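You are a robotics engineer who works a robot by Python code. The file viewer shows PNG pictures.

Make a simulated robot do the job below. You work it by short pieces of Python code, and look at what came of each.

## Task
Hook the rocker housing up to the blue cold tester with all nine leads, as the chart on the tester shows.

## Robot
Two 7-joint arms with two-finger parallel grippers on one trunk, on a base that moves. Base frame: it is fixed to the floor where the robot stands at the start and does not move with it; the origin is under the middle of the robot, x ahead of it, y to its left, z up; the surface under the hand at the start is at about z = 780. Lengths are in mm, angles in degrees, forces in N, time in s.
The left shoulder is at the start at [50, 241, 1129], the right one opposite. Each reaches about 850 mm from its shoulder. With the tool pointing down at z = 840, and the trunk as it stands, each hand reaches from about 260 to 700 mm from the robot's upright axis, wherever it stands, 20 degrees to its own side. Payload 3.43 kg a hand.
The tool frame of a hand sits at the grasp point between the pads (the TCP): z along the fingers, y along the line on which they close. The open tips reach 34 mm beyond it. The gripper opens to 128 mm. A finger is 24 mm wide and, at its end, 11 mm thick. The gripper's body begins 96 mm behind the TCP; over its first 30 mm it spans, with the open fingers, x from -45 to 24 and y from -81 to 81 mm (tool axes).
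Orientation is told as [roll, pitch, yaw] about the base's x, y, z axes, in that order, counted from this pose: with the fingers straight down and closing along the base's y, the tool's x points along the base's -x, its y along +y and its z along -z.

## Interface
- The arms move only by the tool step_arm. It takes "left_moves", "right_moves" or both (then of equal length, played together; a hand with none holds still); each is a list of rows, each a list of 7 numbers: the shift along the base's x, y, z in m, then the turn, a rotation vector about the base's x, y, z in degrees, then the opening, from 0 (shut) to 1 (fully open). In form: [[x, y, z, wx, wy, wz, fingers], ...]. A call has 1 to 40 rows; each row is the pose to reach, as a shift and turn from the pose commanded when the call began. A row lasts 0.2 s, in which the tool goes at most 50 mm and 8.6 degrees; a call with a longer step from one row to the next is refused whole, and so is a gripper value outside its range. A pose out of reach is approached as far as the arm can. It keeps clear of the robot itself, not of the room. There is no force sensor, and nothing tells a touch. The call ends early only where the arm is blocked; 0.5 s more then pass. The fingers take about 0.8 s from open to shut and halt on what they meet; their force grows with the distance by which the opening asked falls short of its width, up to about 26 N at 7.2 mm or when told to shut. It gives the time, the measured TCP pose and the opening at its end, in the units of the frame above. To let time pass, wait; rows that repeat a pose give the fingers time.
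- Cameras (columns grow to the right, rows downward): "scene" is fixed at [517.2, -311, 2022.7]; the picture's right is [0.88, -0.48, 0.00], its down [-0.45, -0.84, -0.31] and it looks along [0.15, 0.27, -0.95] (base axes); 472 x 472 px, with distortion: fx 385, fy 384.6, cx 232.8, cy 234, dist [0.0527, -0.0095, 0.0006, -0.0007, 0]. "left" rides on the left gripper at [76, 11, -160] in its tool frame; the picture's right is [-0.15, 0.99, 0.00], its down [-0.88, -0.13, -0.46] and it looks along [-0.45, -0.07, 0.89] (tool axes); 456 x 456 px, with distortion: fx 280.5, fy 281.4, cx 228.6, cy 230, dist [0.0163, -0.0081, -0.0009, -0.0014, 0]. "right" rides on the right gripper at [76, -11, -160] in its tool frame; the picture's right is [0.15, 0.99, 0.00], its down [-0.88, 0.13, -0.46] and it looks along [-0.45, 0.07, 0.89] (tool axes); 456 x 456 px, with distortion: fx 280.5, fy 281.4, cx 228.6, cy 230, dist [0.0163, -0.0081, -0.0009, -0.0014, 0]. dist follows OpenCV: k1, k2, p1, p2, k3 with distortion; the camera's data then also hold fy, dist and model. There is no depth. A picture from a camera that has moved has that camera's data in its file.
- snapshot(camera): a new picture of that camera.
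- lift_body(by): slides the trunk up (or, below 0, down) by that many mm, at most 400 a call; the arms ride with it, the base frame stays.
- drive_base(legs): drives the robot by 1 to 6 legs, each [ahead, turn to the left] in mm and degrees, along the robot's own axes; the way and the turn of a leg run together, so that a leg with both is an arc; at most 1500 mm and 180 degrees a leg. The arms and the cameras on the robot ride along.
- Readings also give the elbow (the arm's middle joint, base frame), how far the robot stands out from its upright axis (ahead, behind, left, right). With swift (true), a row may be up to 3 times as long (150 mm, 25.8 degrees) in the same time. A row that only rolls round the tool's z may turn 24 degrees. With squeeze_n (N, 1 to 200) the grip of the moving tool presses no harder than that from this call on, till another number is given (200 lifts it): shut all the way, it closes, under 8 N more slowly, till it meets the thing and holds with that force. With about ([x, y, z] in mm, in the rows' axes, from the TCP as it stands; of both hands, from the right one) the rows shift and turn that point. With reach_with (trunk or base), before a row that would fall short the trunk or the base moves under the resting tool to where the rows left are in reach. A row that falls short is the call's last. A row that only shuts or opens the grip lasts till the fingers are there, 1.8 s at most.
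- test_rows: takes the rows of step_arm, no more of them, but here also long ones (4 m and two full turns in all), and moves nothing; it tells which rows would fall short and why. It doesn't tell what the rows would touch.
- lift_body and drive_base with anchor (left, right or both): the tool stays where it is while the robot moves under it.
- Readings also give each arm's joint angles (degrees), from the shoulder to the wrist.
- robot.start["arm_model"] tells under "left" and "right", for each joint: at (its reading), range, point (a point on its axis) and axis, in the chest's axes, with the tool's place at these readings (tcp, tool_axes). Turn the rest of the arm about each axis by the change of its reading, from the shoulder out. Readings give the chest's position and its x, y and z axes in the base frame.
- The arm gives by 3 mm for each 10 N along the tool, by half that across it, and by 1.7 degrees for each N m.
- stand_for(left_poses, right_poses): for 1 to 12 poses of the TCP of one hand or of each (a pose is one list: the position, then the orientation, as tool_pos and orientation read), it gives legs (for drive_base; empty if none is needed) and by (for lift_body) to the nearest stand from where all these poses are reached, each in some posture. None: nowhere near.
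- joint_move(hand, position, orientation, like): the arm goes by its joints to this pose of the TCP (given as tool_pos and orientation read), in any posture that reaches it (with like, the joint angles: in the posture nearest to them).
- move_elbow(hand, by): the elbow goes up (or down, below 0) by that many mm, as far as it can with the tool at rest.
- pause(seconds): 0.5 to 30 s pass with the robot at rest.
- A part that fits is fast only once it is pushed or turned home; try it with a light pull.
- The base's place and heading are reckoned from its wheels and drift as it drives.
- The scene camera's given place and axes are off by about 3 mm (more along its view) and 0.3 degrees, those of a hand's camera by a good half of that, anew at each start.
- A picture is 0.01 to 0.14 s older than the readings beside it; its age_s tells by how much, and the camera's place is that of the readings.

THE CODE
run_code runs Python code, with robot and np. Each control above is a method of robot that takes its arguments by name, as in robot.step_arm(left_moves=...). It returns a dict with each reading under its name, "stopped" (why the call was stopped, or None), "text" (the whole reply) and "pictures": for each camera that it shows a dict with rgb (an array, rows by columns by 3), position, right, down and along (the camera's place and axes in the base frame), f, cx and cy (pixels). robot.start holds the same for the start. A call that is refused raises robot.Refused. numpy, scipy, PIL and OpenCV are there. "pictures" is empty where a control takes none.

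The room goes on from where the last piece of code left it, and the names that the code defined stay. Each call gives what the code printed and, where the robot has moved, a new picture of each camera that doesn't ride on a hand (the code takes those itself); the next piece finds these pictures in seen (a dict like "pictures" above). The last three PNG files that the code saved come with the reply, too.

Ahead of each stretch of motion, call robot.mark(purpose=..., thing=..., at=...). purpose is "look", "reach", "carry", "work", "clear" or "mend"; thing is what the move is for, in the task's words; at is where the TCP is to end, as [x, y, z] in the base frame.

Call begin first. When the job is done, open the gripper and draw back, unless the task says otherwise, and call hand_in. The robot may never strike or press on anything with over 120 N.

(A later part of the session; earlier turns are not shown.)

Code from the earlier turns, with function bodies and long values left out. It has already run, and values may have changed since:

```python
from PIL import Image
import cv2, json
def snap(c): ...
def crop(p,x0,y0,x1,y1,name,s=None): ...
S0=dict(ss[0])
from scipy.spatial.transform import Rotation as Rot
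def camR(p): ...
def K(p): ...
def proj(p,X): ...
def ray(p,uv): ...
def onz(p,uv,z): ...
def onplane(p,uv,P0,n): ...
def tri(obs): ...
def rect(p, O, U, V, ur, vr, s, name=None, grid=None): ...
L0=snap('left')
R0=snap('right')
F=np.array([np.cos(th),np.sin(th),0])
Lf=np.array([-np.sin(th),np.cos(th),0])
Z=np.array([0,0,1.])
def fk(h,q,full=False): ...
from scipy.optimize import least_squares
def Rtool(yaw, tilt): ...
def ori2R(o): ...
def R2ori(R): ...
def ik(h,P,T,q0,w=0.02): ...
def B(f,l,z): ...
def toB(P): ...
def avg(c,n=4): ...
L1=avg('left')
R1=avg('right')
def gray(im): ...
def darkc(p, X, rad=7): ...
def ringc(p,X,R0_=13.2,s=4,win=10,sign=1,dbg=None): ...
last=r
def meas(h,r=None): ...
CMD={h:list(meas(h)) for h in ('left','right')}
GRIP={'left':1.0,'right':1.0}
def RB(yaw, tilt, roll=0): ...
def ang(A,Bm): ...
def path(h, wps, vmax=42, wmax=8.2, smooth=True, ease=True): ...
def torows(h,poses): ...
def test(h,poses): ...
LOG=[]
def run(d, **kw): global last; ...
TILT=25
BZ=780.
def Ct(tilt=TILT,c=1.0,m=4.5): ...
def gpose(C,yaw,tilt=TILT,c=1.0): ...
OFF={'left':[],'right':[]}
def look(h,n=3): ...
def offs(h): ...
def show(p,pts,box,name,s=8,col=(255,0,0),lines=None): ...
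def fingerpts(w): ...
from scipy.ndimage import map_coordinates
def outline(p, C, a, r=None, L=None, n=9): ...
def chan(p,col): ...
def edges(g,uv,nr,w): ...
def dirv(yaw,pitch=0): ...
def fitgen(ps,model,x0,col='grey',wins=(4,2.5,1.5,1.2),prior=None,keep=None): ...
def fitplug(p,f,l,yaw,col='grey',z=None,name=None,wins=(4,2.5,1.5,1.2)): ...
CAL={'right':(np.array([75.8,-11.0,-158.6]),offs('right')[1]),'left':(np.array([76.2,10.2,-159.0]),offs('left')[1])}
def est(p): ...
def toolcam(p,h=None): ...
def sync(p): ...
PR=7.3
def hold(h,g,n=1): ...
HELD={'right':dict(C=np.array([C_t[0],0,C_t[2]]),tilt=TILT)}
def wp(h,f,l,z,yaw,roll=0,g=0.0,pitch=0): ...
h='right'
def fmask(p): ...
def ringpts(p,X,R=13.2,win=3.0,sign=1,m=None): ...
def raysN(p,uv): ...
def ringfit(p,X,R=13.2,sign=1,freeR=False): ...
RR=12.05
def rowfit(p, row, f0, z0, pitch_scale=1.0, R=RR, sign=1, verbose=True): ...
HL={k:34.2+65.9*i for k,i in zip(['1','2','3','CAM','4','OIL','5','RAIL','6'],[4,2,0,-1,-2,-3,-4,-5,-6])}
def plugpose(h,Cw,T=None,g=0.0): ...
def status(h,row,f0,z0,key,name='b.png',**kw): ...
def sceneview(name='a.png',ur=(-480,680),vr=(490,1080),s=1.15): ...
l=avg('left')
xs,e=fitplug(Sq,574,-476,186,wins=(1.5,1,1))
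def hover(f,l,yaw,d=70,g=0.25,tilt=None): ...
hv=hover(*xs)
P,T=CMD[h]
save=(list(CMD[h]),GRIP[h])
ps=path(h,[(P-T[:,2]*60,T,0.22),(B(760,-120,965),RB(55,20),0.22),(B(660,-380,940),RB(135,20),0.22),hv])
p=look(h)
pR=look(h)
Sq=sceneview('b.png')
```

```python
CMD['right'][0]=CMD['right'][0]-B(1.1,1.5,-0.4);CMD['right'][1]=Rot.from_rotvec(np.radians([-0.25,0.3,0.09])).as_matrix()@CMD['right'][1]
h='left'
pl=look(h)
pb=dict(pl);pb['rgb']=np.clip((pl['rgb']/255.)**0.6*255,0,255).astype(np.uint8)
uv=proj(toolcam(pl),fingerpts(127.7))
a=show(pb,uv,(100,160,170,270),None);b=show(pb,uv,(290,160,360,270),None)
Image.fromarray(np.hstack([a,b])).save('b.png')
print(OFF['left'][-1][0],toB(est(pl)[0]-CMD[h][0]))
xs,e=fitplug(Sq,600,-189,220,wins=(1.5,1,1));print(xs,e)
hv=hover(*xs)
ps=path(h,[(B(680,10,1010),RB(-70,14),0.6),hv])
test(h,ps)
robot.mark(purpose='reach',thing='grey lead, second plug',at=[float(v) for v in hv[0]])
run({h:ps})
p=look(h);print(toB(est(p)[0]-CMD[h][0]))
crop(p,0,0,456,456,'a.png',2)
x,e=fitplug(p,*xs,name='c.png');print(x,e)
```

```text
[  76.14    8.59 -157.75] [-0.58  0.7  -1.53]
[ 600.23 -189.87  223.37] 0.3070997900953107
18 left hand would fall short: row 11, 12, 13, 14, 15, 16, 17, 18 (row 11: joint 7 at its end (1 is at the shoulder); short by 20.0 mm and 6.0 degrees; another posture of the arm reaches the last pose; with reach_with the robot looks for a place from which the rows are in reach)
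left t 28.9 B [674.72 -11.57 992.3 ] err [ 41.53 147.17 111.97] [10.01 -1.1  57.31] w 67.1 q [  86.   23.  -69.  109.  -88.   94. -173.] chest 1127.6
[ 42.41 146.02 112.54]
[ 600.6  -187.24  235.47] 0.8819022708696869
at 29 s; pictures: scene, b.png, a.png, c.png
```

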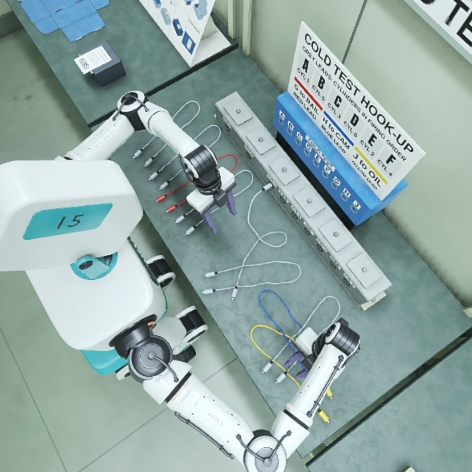

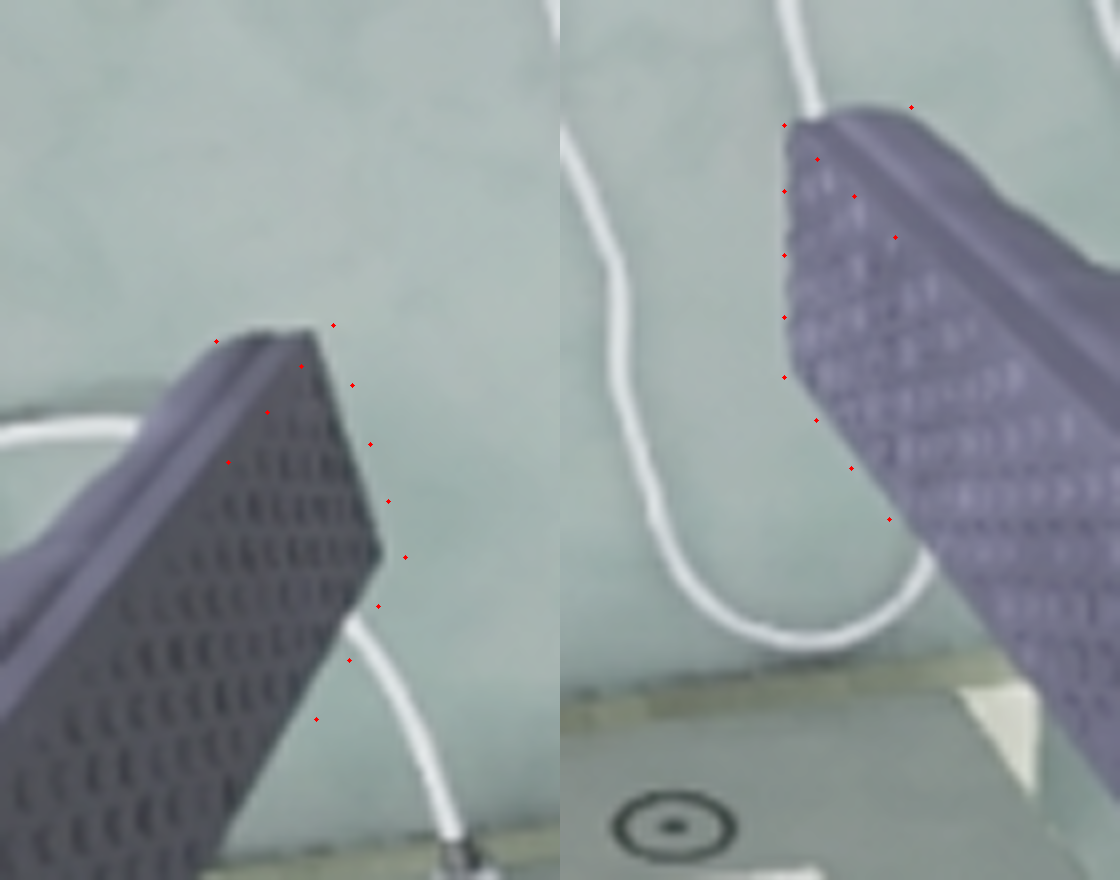

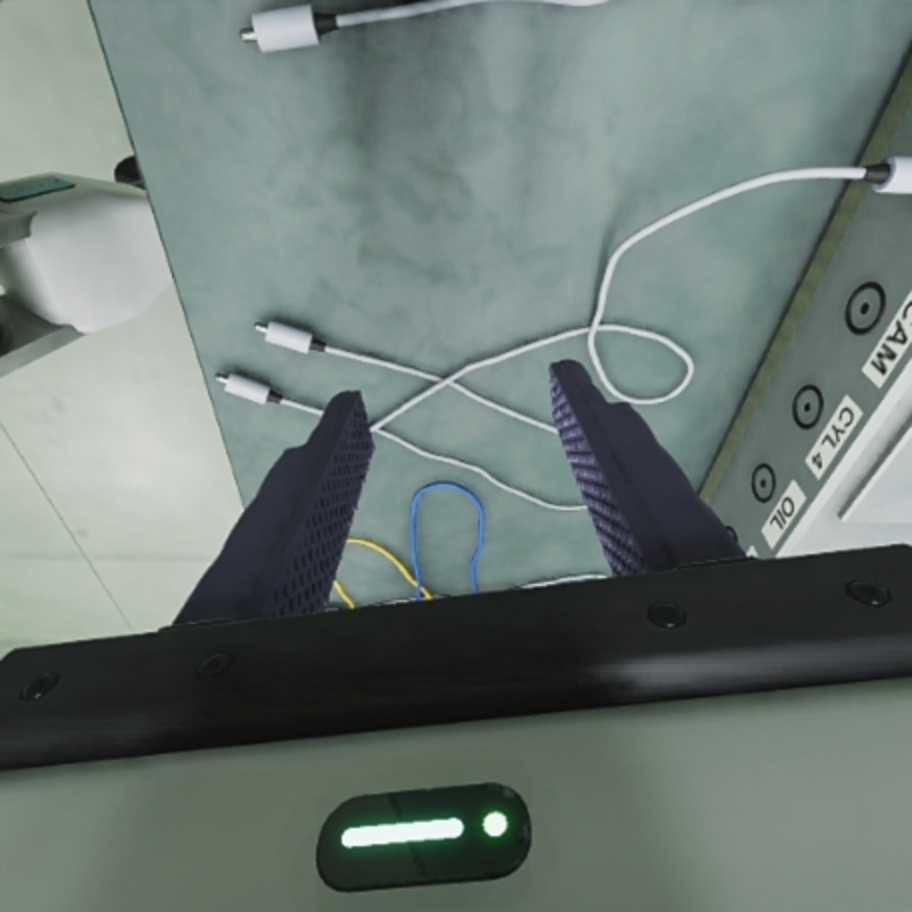

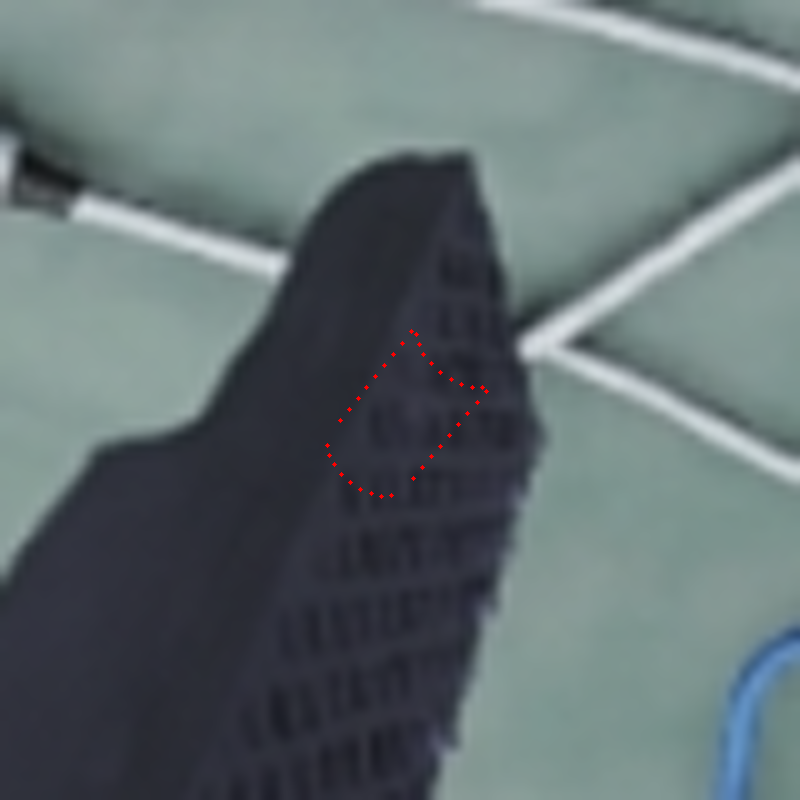

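```python
print(last['text'])
def fingerfit(p,w):
    g=chan(p,'grey')*0+p['rgb'][...,1].astype(np.float32)
    q0=toolcam(p)
    segs=[]
    for sg in(-1,1):
        for t in np.linspace(-9,9,10): segs.append(([t,sg*w/2,34],[1,0,0],[0,-sg,0]))
        for t in np.linspace(30,10,8): segs.append(([-12,sg*w/2,t],[0,0,1],[0,-sg,0]))
        for t in np.linspace(1,4,4): segs.append(([12,sg*(w/2+t),34],[0,1,0],[1,0,0]))
    X,Tn,N=[np.array(a,float) for a in zip(*segs)]
    def geo(d):
        q=dict(q0);q['position']=q0['position']+d
        uv=proj(q,X);t=proj(q,X+.1*Tn)-uv;t/=np.linalg.norm(t,axis=1)[:,None];n=np.c_[t[:,1],-t[:,0]]
        n*=np.sign(((proj(q,X+N)-uv)*n).sum(1))[:,None];return uv,n
    d=np.zeros(3)
    for win in(3.5,1.5):
        uv,n=geo(d);e,st=edges(-g,uv,n,win)
        s=least_squares(lambda d:((geo(d)[0]-e)*geo(d)[1]).sum(1)*(st>6),d,loss='soft_l1',f_scale=.3);d=s.x
    return d,np.sqrt(np.mean(s.fun**2))
for q,hh in((L0,'left'),(L1,'left'),(pl,'left'),(R0,'right'),(R1,'right')):
    q['hand']=hh;q['w']=128.;print(hh,fingerfit(q,128.0))
print(offs('left')[0],offs('right')[0],CAL['left'][0],CAL['right'][0])
def chest():
    return np.array(last['chest position']),np.array(last['chest axes']).T
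def ikw(h,P,T,q0=None):
    c,A=chest();return ik(h,A.T@(P-c),A.T@T,np.array(last[h+'_joint angles']) if q0 is None else np.array(q0))
q0=np.array(last['left_joint angles']);qq=q0.copy();qq[6]=100
hv=hover(*xs,d=80)
q1,e=ikw('left',hv[0],hv[1],qq);print(q1,e)
c,A=chest()
for s in np.linspace(0,1,7):
    P,T=fk('left',q0+(q1-q0)*s);print(toB(c+A@P),toB(A@T[:,2]))
```

```text
t: 28.9
left_tool_pos: [672.9, 50.8, 992.3]
left_orientation: [-1.1, -15.4, -73.5]
left_grip_width: 67.1
left_joint angles: [86.5, 22.6, -68.8, 108.8, -87.5, 94.4, -172.9]
left_elbow: [596.3, 386.6, 1118.7]
left hand out of reach, approached as far as the arm can: row 11 (row 11: joint 7 at its end (1 is at the shoulder); short by 19.0 mm and 6.0 degrees)
right_tool_pos: [664.7, -410.1, 879.6]
right_orientation: [-0.3, -24.9, -167.0]
right_grip_width: 31.5
right_joint angles: [72.7, 74.3, -75.1, 95.8, 91.5, -112.7, -165.4]
right_elbow: [480.8, -504.9, 1102.9]
left joints allow a turn about the tool's z of: [0.0, -340.0]
trunk travel left (down, up): [-300.0, 101.0]
robot x, y, heading: [286.4, 14.1, 5.4]
stands out: [501.0, 280.0, 406.0, 594.0]
chest position: [284.6, 15.1, 1127.6]
chest axes: [[0.9958, 0.092, 0.0001], [-0.092, 0.9958, 0.0], [-0.0001, 0.0, 1.0]]
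left (array([-1.61,  0.64,  2.99]), np.float64(0.45297164265132117))
left (array([-1.72,  0.54,  3.09]), np.float64(0.35892265594402395))
left (array([-1.7 ,  0.57,  3.01]), np.float64(0.3527494082697468))
right (array([-0.84,  0.05, -0.11]), np.float64(0.3032930343359777))
right (array([-0.6 ,  0.04, -0.18]), np.float64(0.3984300660476297))
[  75.82    9.88 -158.78] [  75.08  -10.59 -159.61] [  76.2   10.2 -159. ] [  75.8  -11.  -158.6]
[ 91.03  -0.88 -95.72  80.66 -66.49  70.93 120.12] 0.000464160839114353
[674.58 -10.62 992.35] [ 0.03 -0.26 -0.96]
[664.52 -38.87 975.42] [-0.06 -0.27 -0.96]
[655.04 -65.36 958.54] [-0.14 -0.28 -0.95]
[646.88 -90.22 941.55] [-0.2  -0.28 -0.94]
[ 640.69 -113.55  924.33] [-0.25 -0.28 -0.93]
[ 637.02 -135.4   906.89] [-0.29 -0.28 -0.91]
[ 636.29 -155.86  889.39] [-0.31 -0.29 -0.91]
at 29 s; pictures: none, as the robot has not moved
```

```python
OG={'right':np.array([75.6,-10.6,-159.6]),'left':np.array([75.6,10.6,-159.6])}
CAL={'right':(np.array([75.1,-10.95,-158.75]),offs('right')[1]),'left':(np.array([74.5,10.8,-156.0]),offs('left')[1])}
def fixcam(p):
    if p.get('fixed'):return p
    hh=p['hand'];T=camR(p).T@CAL[hh][1];p['position']=p['position']+T@(CAL[hh][0]-OG[hh]);p['fixed']=True;return p
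for q in LOG+[L0,L1,R0,R1]:fixcam(q)
def look(h,n=3):
    p=avg(h,n);P,T=meas(h)
    OFF[h].append((T.T@(p['position']-P),camR(p)@T))
    p['cmd']=[CMD[h][0].copy(),CMD[h][1].copy()];p['meas']=(P,T);p['w']=last[h+'_grip_width'];p['hand']=h
    fixcam(p);LOG.append(p);return p
def test(h,poses):
    if len(poses)>40: poses=poses[len(poses)%2==0::2]
    r=robot.test_rows(**{h+'_moves':torows(h,poses)});ok='every row is in reach' in r['text']
    if not ok:print(len(poses),r['text'])
    return ok
def go(h,poses):
    assert test(h,poses),'not in reach'
    return run({h:poses})
robot.mark(purpose='mend',thing='grey lead, second plug',at=[float(v) for v in hv[0]])
last=robot.joint_move(hand='left',position=[float(v) for v in hv[0]],orientation=[float(v) for v in R2ori(hv[1])],like=[float(v) for v in q1])
print(last['text'])
CMD['left']=[hv[0].copy(),hv[1].copy()];GRIP['left']=last['left_grip_width']/128
p=look('left');print(toB(est(p)[0]-CMD[h][0]))
crop(p,0,0,456,456,'a.png',2)
x,e=fitplug(p,*xs,name='c.png');print(x,e)
rect(p,[0,0,782],-Lf,F,(140,230),(560,650),10,'b.png',10)
```

```text
t: 35.1
left_tool_pos: [648.5, -96.5, 889.5]
left_orientation: [-0.2, -24.9, -131.0]
left_grip_width: 67.1
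left_joint angles: [90.5, -0.8, -95.7, 80.6, -66.9, 71.0, 120.1]
left_elbow: [624.1, 264.7, 1131.8]
right_tool_pos: [664.9, -409.9, 879.8]
right_orientation: [-0.3, -24.9, -167.0]
right_grip_width: 31.5
right_joint angles: [72.9, 74.3, -76.0, 95.7, 91.5, -112.0, -165.5]
right_elbow: [481.9, -506.6, 1107.1]
trunk travel left (down, up): [-300.0, 101.0]
robot x, y, heading: [286.4, 14.1, 5.4]
stands out: [501.0, 280.0, 293.0, 594.0]
chest position: [283.9, 14.0, 1131.6]
chest axes: [[0.9958, 0.092, -0.0001], [-0.092, 0.9958, -0.0002], [0.0, 0.0002, 1.0]]
[-0.43 -1.11 -1.1 ]
[ 599.88 -189.82  220.05] 0.3434470994125103
at 35 s; pictures: scene, a.png, c.png, b.png
```

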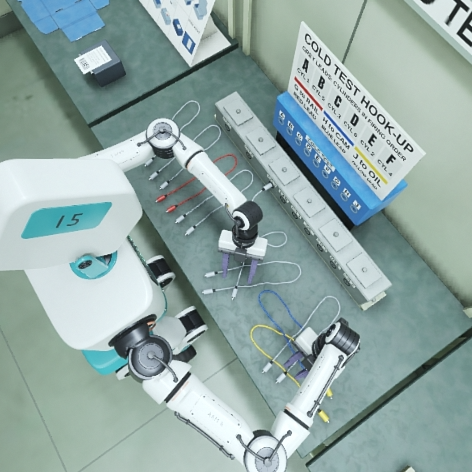

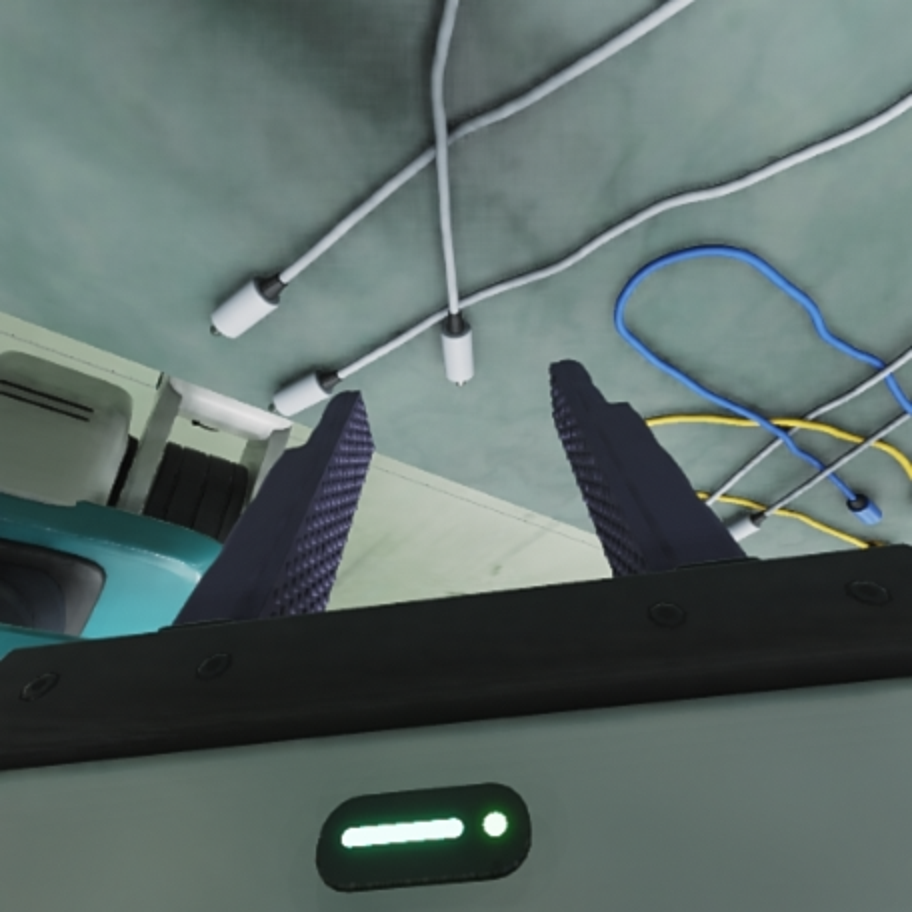

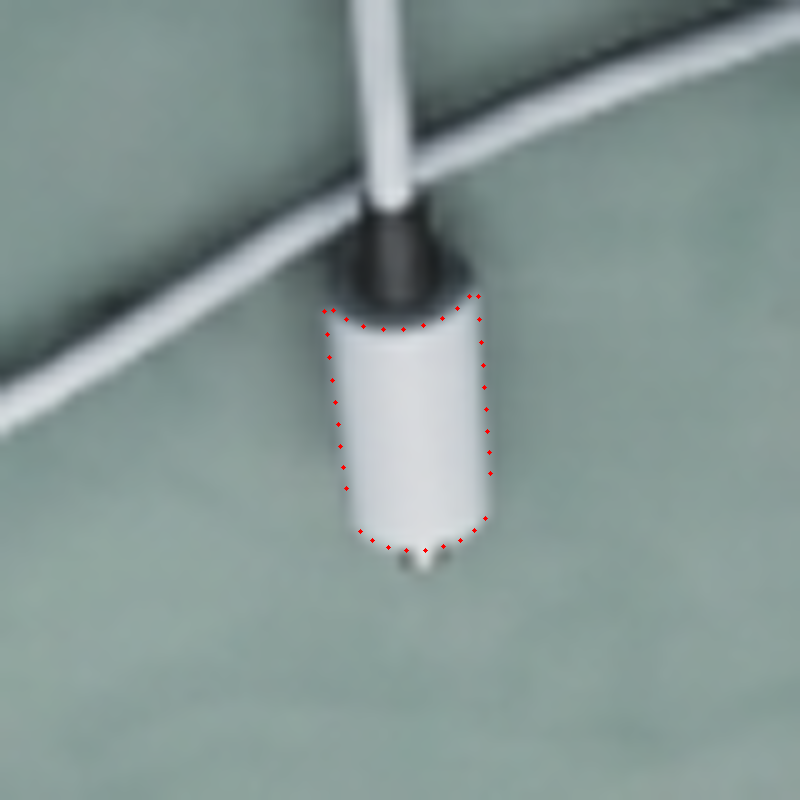

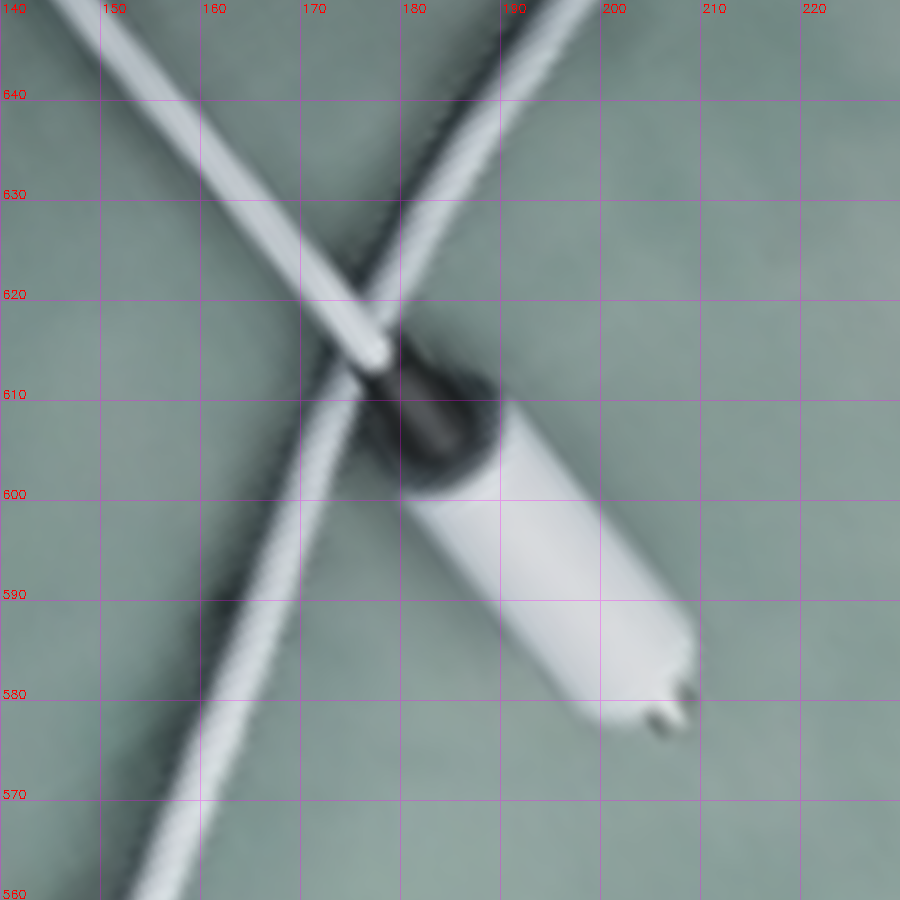

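```python
def errof(p):
    return est(p)[0]-p['cmd'][0]
Pg,Tg=gpose(B(x[0],x[1],BZ+PR),x[2]);Pg=Pg-0.5*errof(p)
a=dirv(x[2]);g=22/128
ps=path(h,[(Pg+a*11+Z*14,Tg,g)],vmax=20)
ps=[(P,T,g) for P,T,_ in ps]+[(Pg+a*11+Z*6,Tg,g),(Pg+a*10,Tg,g),(Pg+a*5,Tg,g),(Pg,Tg,g)]
robot.mark(purpose='reach',thing='grey lead, second plug',at=[float(v) for v in Pg])
go(h,ps)
p=look(h);P,T=est(p);print('err',toB(errof(p)),'corner z',(P+T@[12,0,34])[2])
x2,e=fitplug(p,*x,name='b.png');print(x2,e,T.T@(B(x2[0],x2[1],BZ+PR)-P),Ct())
crop(p,0,0,456,456,'a.png',2)
```

```text
left t 37.3 B [ 613.16 -179.3   816.9 ] err [ 1.01 -0.17 -0.54] [0.13 0.13 0.17] w 21.6 q [  83.   -6. -101.   76.  -71.   66.  117.] chest 1131.5
err [ 2.92 -1.88 -0.95] corner z 780.6056731420798
[ 602.78 -190.19  219.47] 0.24221809551796167 [-1.46 -0.9  32.93] [-1.77  0.   33.47]
at 37 s; pictures: scene, b.png, a.png
```

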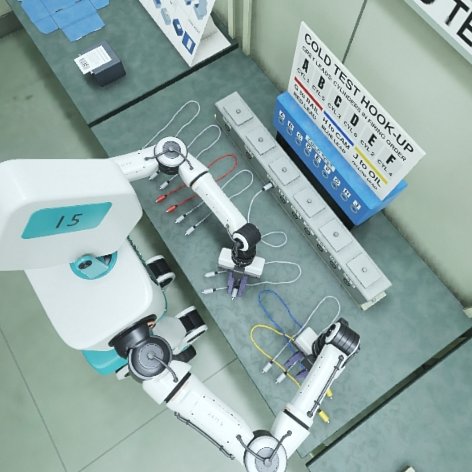

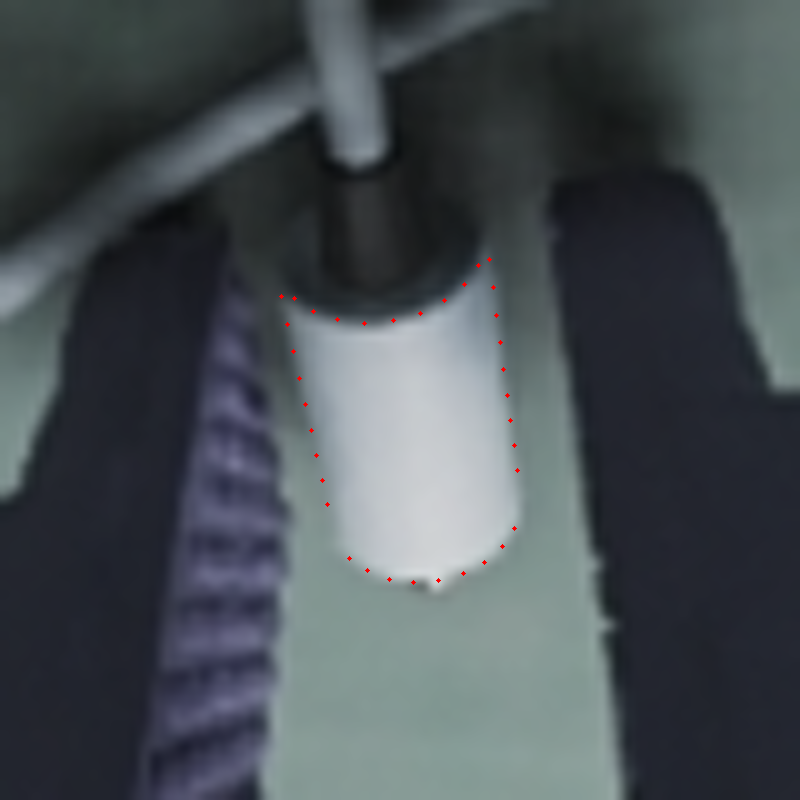

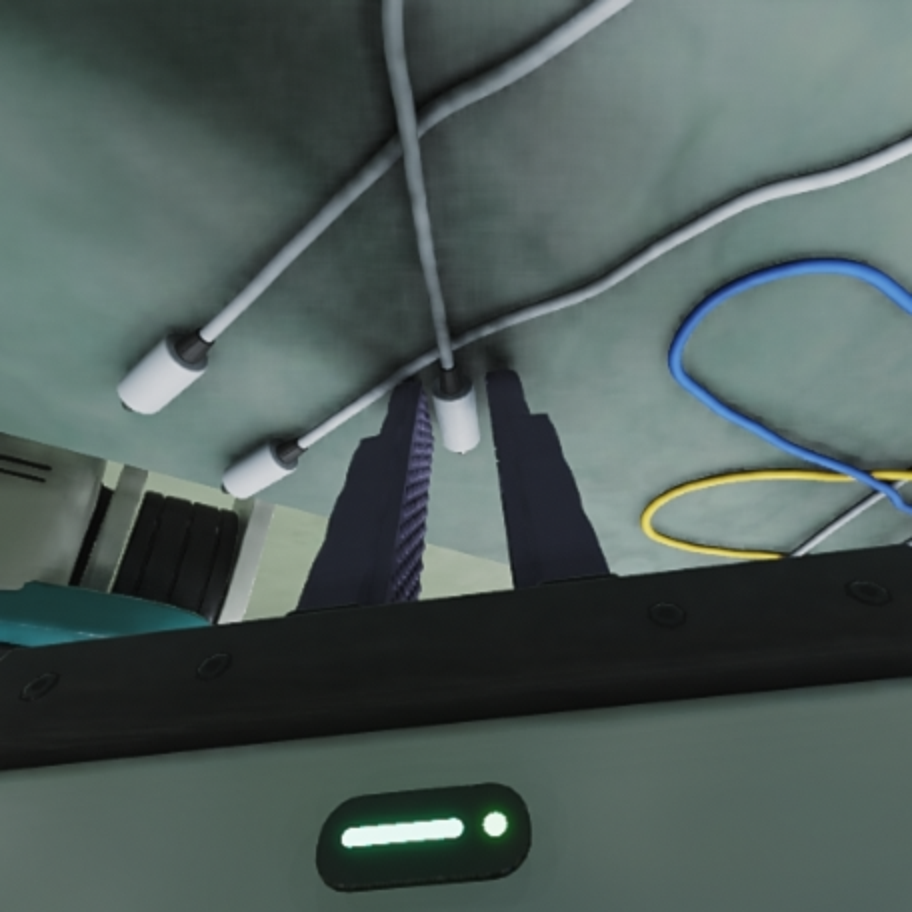

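```python
def axis_t(tilt):
    t=np.radians(tilt);return np.array([-np.cos(t),0,np.sin(t)])
def grip(h,x,col='grey',tilt=None):
    tilt=tilt or TILT
    p0=LOG[-1];x0,e0=fitplug(p0,*x,col=col);P0,T0=est(p0);C0=T0.T@(B(x0[0],x0[1],BZ+PR)-P0)
    run({h:hold(h,0.0)})
    p=look(h);P,T=est(p);a=T.T@dirv(x0[2]);a[1]=0;a/=np.linalg.norm(a)
    q=toolcam(p);Cb=np.array([C0[0],0,C0[2]])
    xs,e,_=fitgen([q],lambda y:(Cb+a*y[0]+np.array([0,y[1],0]),a),[0,0],col,wins=(3,1.5,1.2),keep=lambda uv,k:(k==1)*1.0)
    C=Cb+a*xs[0]
    HELD[h]=dict(C=C,tilt=float(np.degrees(np.arctan2(a[2],-a[0]))),col=col,dy=xs[1])
    print('held',HELD[h],'before',C0,'fit',xs,round(e,2))
    uv,_,_=outline(q,C,a);show(p,uv,(190,170,270,250),'g.png',10)
    return p
pg=grip(h,x2)
ps=path(h,[wp(h,606,-183,835,213),wp(h,660,-120,920,150),wp(h,740,-10,1000,70),wp(h,880,55,1030,0)])
print(len(ps),test(h,ps))
```

```text
left t 38.0 B [ 613.36 -179.32  817.  ] err [ 1.2  -0.19 -0.44] [ 0.13  0.13 -0.23] w 13.2 q [  83.   -7. -101.   76.  -71.   66.  116.] chest 1131.5
held {'C': array([-1.42,  0.  , 32.91]), 'tilt': 25.163935593962414, 'col': 'grey', 'dy': np.float64(-0.30502941594053845)} before [-1.45 -0.89 32.92] fit [-0.04 -0.31] 0.24
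28 left hand would fall short: row 7, 8, 9, 10, 11, 12, 13, 14, 15, 16, 17, 18, 19, 20, 21, 22, 23, 24, 25, 26, 27, 28 (row 7: the arm would meet the robot's body; short by 12.0 mm and 7.0 degrees; another posture of the arm reaches the last pose; with reach_with the robot looks for a place from which the rows are in reach)
28 False
at 38 s; pictures: scene, g.png
```

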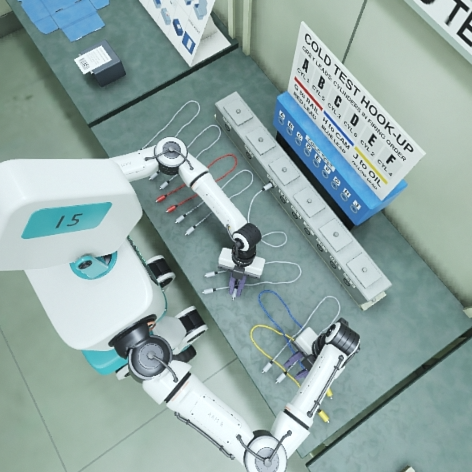

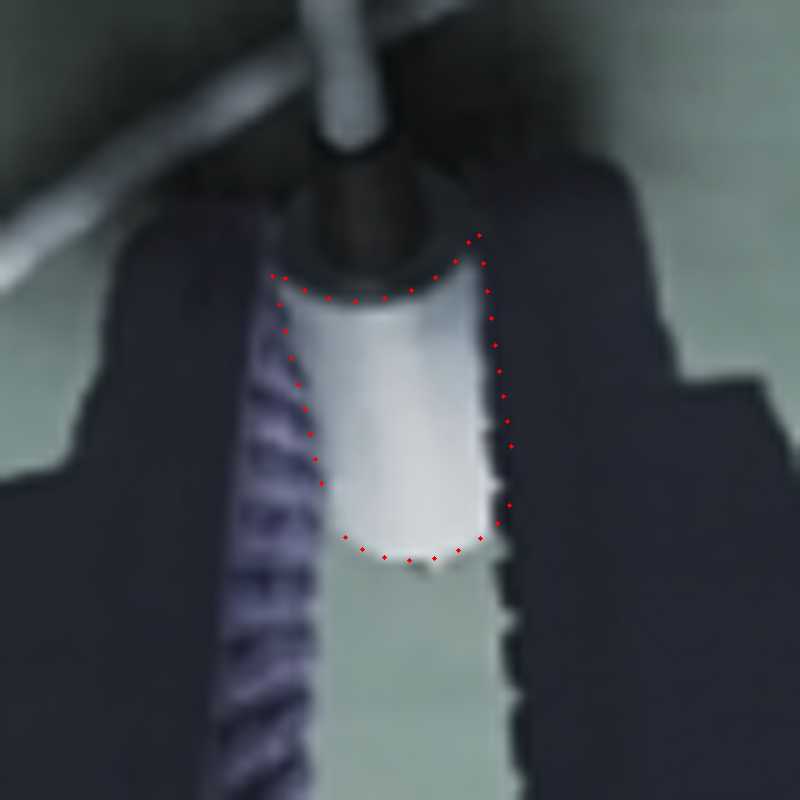

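```python
ps=path(h,[wp(h,612,-172,835,216),wp(h,670,-10,925,170),wp(h,750,80,1000,85),wp(h,880,58,1030,0)])
print(len(ps))
robot.mark(purpose='carry',thing='grey lead to port C',at=[float(v) for v in wp(h,986,58,994,0)[0]])
go(h,ps)
p=look(h);pT=p;print(toB(errof(p)))
crop(p,0,0,456,456,'a.png',2)
Sq=sceneview('b.png')
```

```text
29
left t 44.3 B [ 866.71   58.49 1060.6 ] err [1.99 0.49 1.42] [-0.09 -0.04  0.16] w 13.2 q [ 116.   19. -101.   82.  -87.   79. -117.] chest 1127.2
[2.69 0.39 1.  ]
at 45 s; pictures: scene, a.png, b.png
```

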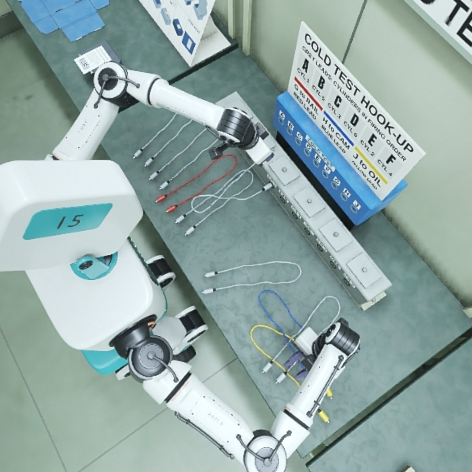

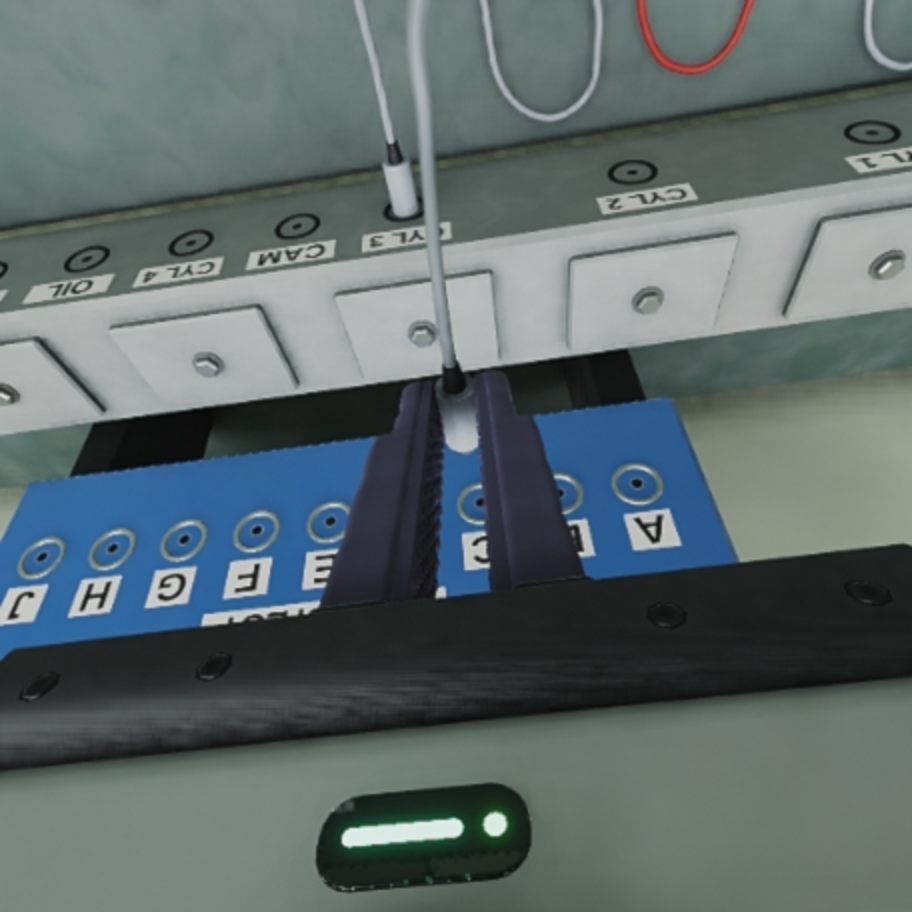

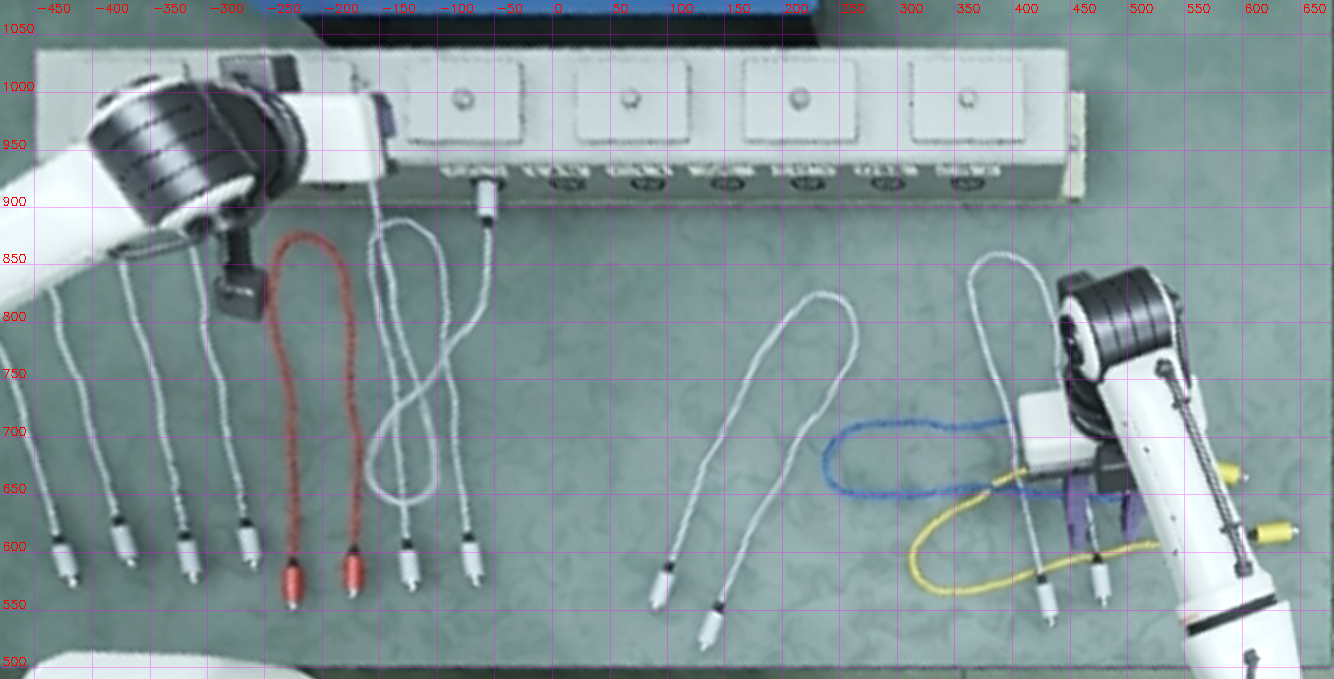

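```python
pT['held']=(HELD[h]['C'],axis_t(HELD[h]['tilt']))
HF,HZ=898.5,847.0
g=rowfit(pT,HL,HF,HZ);print(toB(g('3')))
# scene camera registered on housing
S0r=dict(S0);S0r['position']=S0['position']+B(-3.0,1.5,0)
for f in (990,1000,1010):
    print(f,toB(onplane(pT,(318.5,242),F*f,F)),toB(onplane(pT,(21,278),F*f,F)),toB(onplane(S0r,proj(S0,B(1030,174,935)),F*f,F)))
rect(pT,F*1000,-Lf,Z,(-200,260),(930,1060),3,'a.png',20)
rect(S0r,F*1000,-Lf,Z,(-200,260),(930,1060),3,'b.png',20)
```

```text
rowfit [ 3.1   1.15  0.58  0.   -0.08] {'1': ([0.0, -0.0], 46), '2': ([-0.01, -0.01], 48), 'CAM': ([-0.02, -0.01], 48), '4': ([0.02, -0.01], 47)}
[901.6   35.35 847.63]
990 [ 990.    142.47 1001.25] [ 990.   -194.49 1000.47] [ 990.    139.34 1009.02]
1000 [1000.    145.31  994.7 ] [1000.   -204.78  993.89] [1000.    149.11  989.01]
1010 [1010.    148.15  988.15] [1010.   -215.07  987.31] [1010.    158.88  969.01]
at 45 s; pictures: a.png, b.png
```

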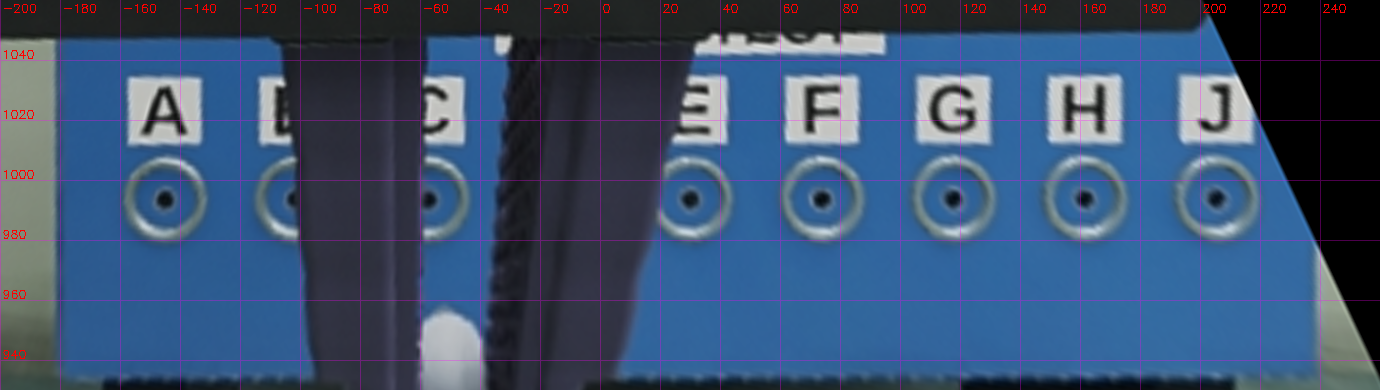

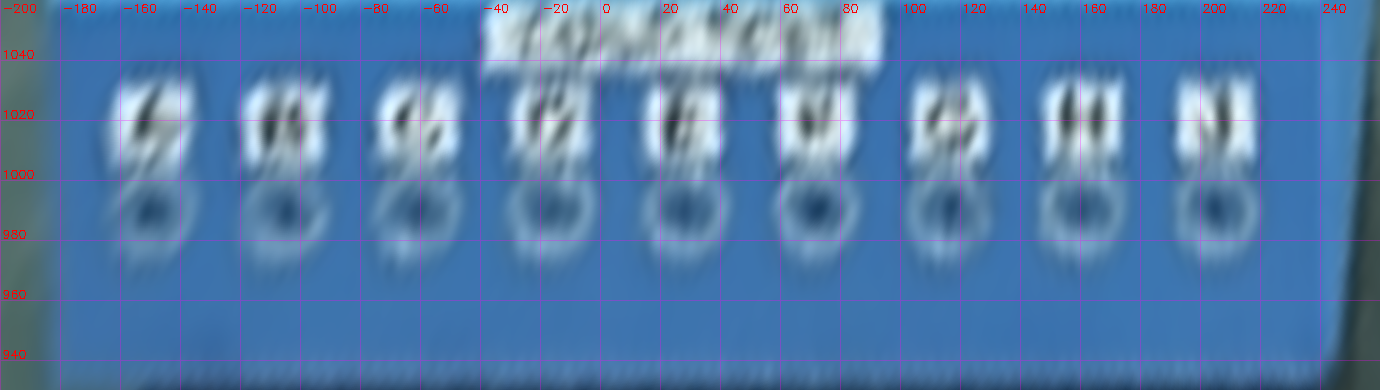

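```python
TF,TZ=997.3,994.0
TL={k:144.2-43.76*i for i,k in enumerate('ABCDEFGHJ')}
def holefit(p,X,ch=2,m=None):
    X=np.array(X,float);s=5
    for it,hw in enumerate((7.5,4.5,4.5)):
        us=np.arange(-hw,hw+.01,1/s);U,V=np.meshgrid(us,us)
        uv=proj(p,X+U[...,None]*Lf+V[...,None]*Z)
        if uv.min()<1 or uv.max()>454:return None
        v=map_coordinates(p['rgb'][...,ch].astype(np.float32),[uv[...,1],uv[...,0]],order=3)
        r=np.hypot(U,V);ins=r<=hw
        if m is not None:
            mm=m[uv[...,1].round().astype(int),uv[...,0].round().astype(int)]>0
            if it>0 and mm[r<4].any():return None
            ins&=~mm
            if ins.sum()<50:return None
        if it==0:
            vb=cv2.GaussianBlur(np.where(ins,v,np.median(v[ins])),(0,0),1.5*s);vb[~ins]=1e3
            i=np.unravel_index(vb.argmin(),v.shape);X=X+Lf*U[i]+Z*V[i];continue
        bg=np.median(v[ins&(r>3.7)]);lo=v[ins].min()
        if bg-lo<0.35*bg:return None
        w=np.clip(lo+0.7*(bg-lo)-v,0,0.5*(bg-lo))*ins
        X=X+Lf*(w*U).sum()/w.sum()+Z*(w*V).sum()/w.sum()
    area=(w>0.2*(bg-lo)).sum()/s/s
    if not 9<area<34:return None
    return X
def rowobs(p,which):
    row,f0,z0=(HL,HF,HZ) if which=='H' else (TL,TF,TZ)
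    m=fmask(p);obs={}
    for k,l in row.items():
        if k in DONE:continue
        X=B(f0,l,z0);uv=proj(p,X)
        if not(4<uv[0]<452 and 4<uv[1]<452):continue
        Xh=holefit(p,X,2 if which=='T' else 1,m)
        if which=='H':
            o=ringfit(p,X,RR)
            if o and o[2]>=16:obs[k]=(proj(p,o[0]),o[2])
        elif Xh is not None:
            obs[k]=(proj(p,Xh),48)
    return obs
def rowfit2(p,which,verbose=True):
    row,f0,z0=(HL,HF,HZ) if which=='H' else (TL,TF,TZ)
    obs=rowobs(p,which);lc=toB(p['position'])[1]
    def X(x,k):
        l=row[k];return B(f0+x[0]+np.radians(x[3])*(l-lc),l+x[1],z0+x[2]+np.radians(x[4])*(l-lc))
    def f(x):
        o=[(proj(p,X(x,k))-uv)/(0.12*(48/n)) for k,(uv,n) in obs.items()]
        return np.r_[np.concatenate(o) if o else [],x[0]/1.3,x[1]/1.3,x[2]/0.6,x[3]/0.15,x[4]/0.15]
    s=least_squares(f,np.zeros(5),loss='soft_l1',f_scale=2)
    if verbose:print('rowfit',s.x,{k:(np.round(proj(p,X(s.x,k))-uv,2).tolist(),n) for k,(uv,n) in obs.items()})
    p.setdefault('obs',{}).update(obs)
    return lambda k:X(s.x,k)
DONE={'3'}
g=rowfit2(pT,'T');print(toB(g('C')))
ps=path(h,[wp(h,935,TL['C'],TZ+8,0),wp(h,TF-32,TL['C'],TZ+0.5,0)],vmax=30)
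go(h,ps)
def status(h,key,name='b.png'):
    p=look(h);a=axis_t(HELD[h]['tilt']);p['held']=(HELD[h]['C'],a)
    g=rowfit2(p,'T' if key in TL else 'H');S=g(key);P,T=est(p)
    q=toolcam(p);C=HELD[h]['C']
    xs,e,_=fitgen([q],lambda y:(C+a*y[0]+np.array([0,y[1],0]),a),[0,0],HELD[h].get('col','grey'),wins=(3,1.5,1.2),keep=lambda uv,k:(k==1)*1.0)
    d=P+T@(C+a*14)-S
    print('socket',toB(S),'FACE-socket',toB(d),'slip',xs,'err',toB(errof(p)),np.degrees(Rot.from_matrix(T@CMD[h][1].T).as_rotvec()))
    uv,_,_=outline(q,C,a)
    if name:show(p,np.r_[uv,[proj(p,S)],[proj(q,C+a*(14-d@F))]],(180,170,280,260),name,9)
    return p,S,d,xs
p,S,d,sl=status(h,'C')
crop(p,0,0,456,456,'a.png',2)
```

```text
rowfit [ 1.78  1.2   0.12 -0.08 -0.03] {'F': ([0.02, 0.01], 48), 'G': ([-0.02, -0.03], 48), 'H': ([-0.03, 0.0], 48), 'J': ([0.01, -0.0], 48)}
[999.09  57.88 994.12]
left t 46.6 B [ 951.13   56.99 1023.2 ] err [ 1.11  0.31 -0.48] [-0.09 -0.04  0.06] w 13.2 q [ 108.    9. -102.   57.  -89.   75. -132.] chest 1127.2
rowfit [ 2.18  0.29 -2.   -0.1  -0.09] {'A': ([0.04, 0.01], 48), 'E': ([-0.04, 0.07], 48), 'F': ([0.01, -0.05], 48), 'G': ([-0.01, -0.0], 48)}
socket [999.5   56.97 992.01] FACE-socket [-18.02  -0.31   1.78] slip [-0.12 -0.17] err [ 2.11  0.05 -0.78] [-0.24 -0.17  0.11]
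at 47 s; pictures: scene, b.png, a.png
```

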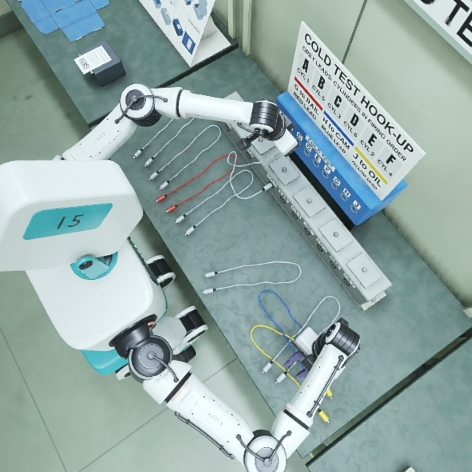

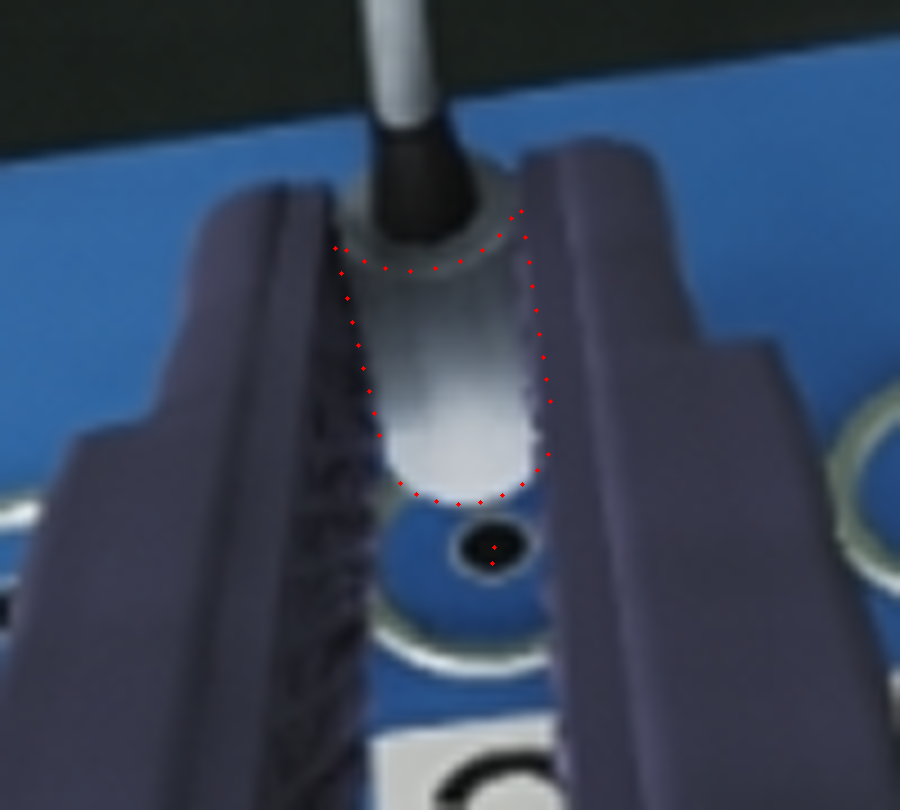

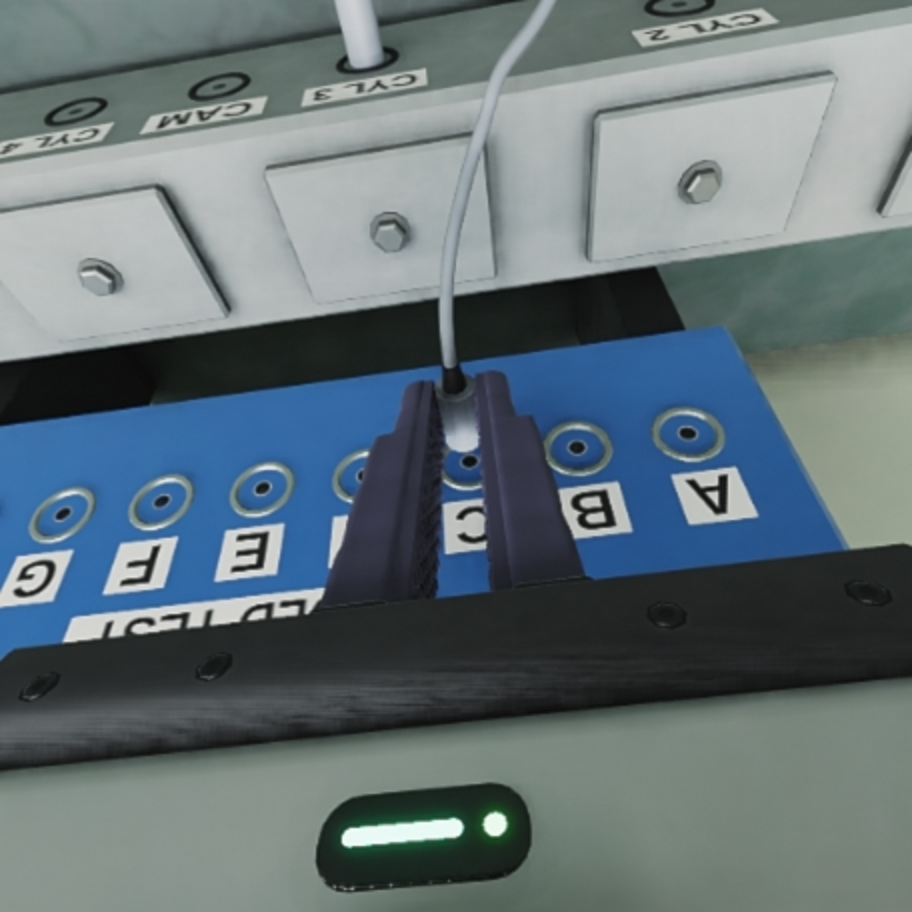

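```python
INS={}
def aim(h,key,d,bz,by=0.0):
    # seat pose in the command frame
    INS[h]=dict(key=key,P=CMD[h][0]-d+Z*bz+Lf*by,T=CMD[h][1].copy())
def at(h,s,dz=0.,dl=0.,g=0.0): return (INS[h]['P']+F*s+Z*dz+Lf*dl,INS[h]['T'],g)
aim(h,'C',d,1.0)
robot.mark(purpose='work',thing='grey lead into port C',at=[float(v) for v in INS[h]['P']])
run({h:[at(h,s) for s in(-13,-9,-6,-3)]})
p,S,d,sl=status(h,'C')
```

```text
left t 48.2 B [ 961.93   56.49 1024.8 ] err [-3.11 -0.5   1.9 ] [-0.04  0.46  0.  ] w 13.2 q [ 107.    7. -102.   51.  -88.   75. -135.] chest 1128.0
rowfit [ 2.28 -0.67 -0.98 -0.14 -0.  ] {'A': ([0.02, 0.02], 48), 'E': ([0.01, -0.02], 48), 'F': ([-0.0, 0.0], 48), 'G': ([-0.02, 0.01], 48)}
socket [999.6   56.01 993.02] FACE-socket [-7.62 -0.09  1.  ] slip [ 0.19 -0.4 ] err [-2.14 -1.21  0.48] [0.09 0.38 0.16]
at 49 s; pictures: scene, b.png
```

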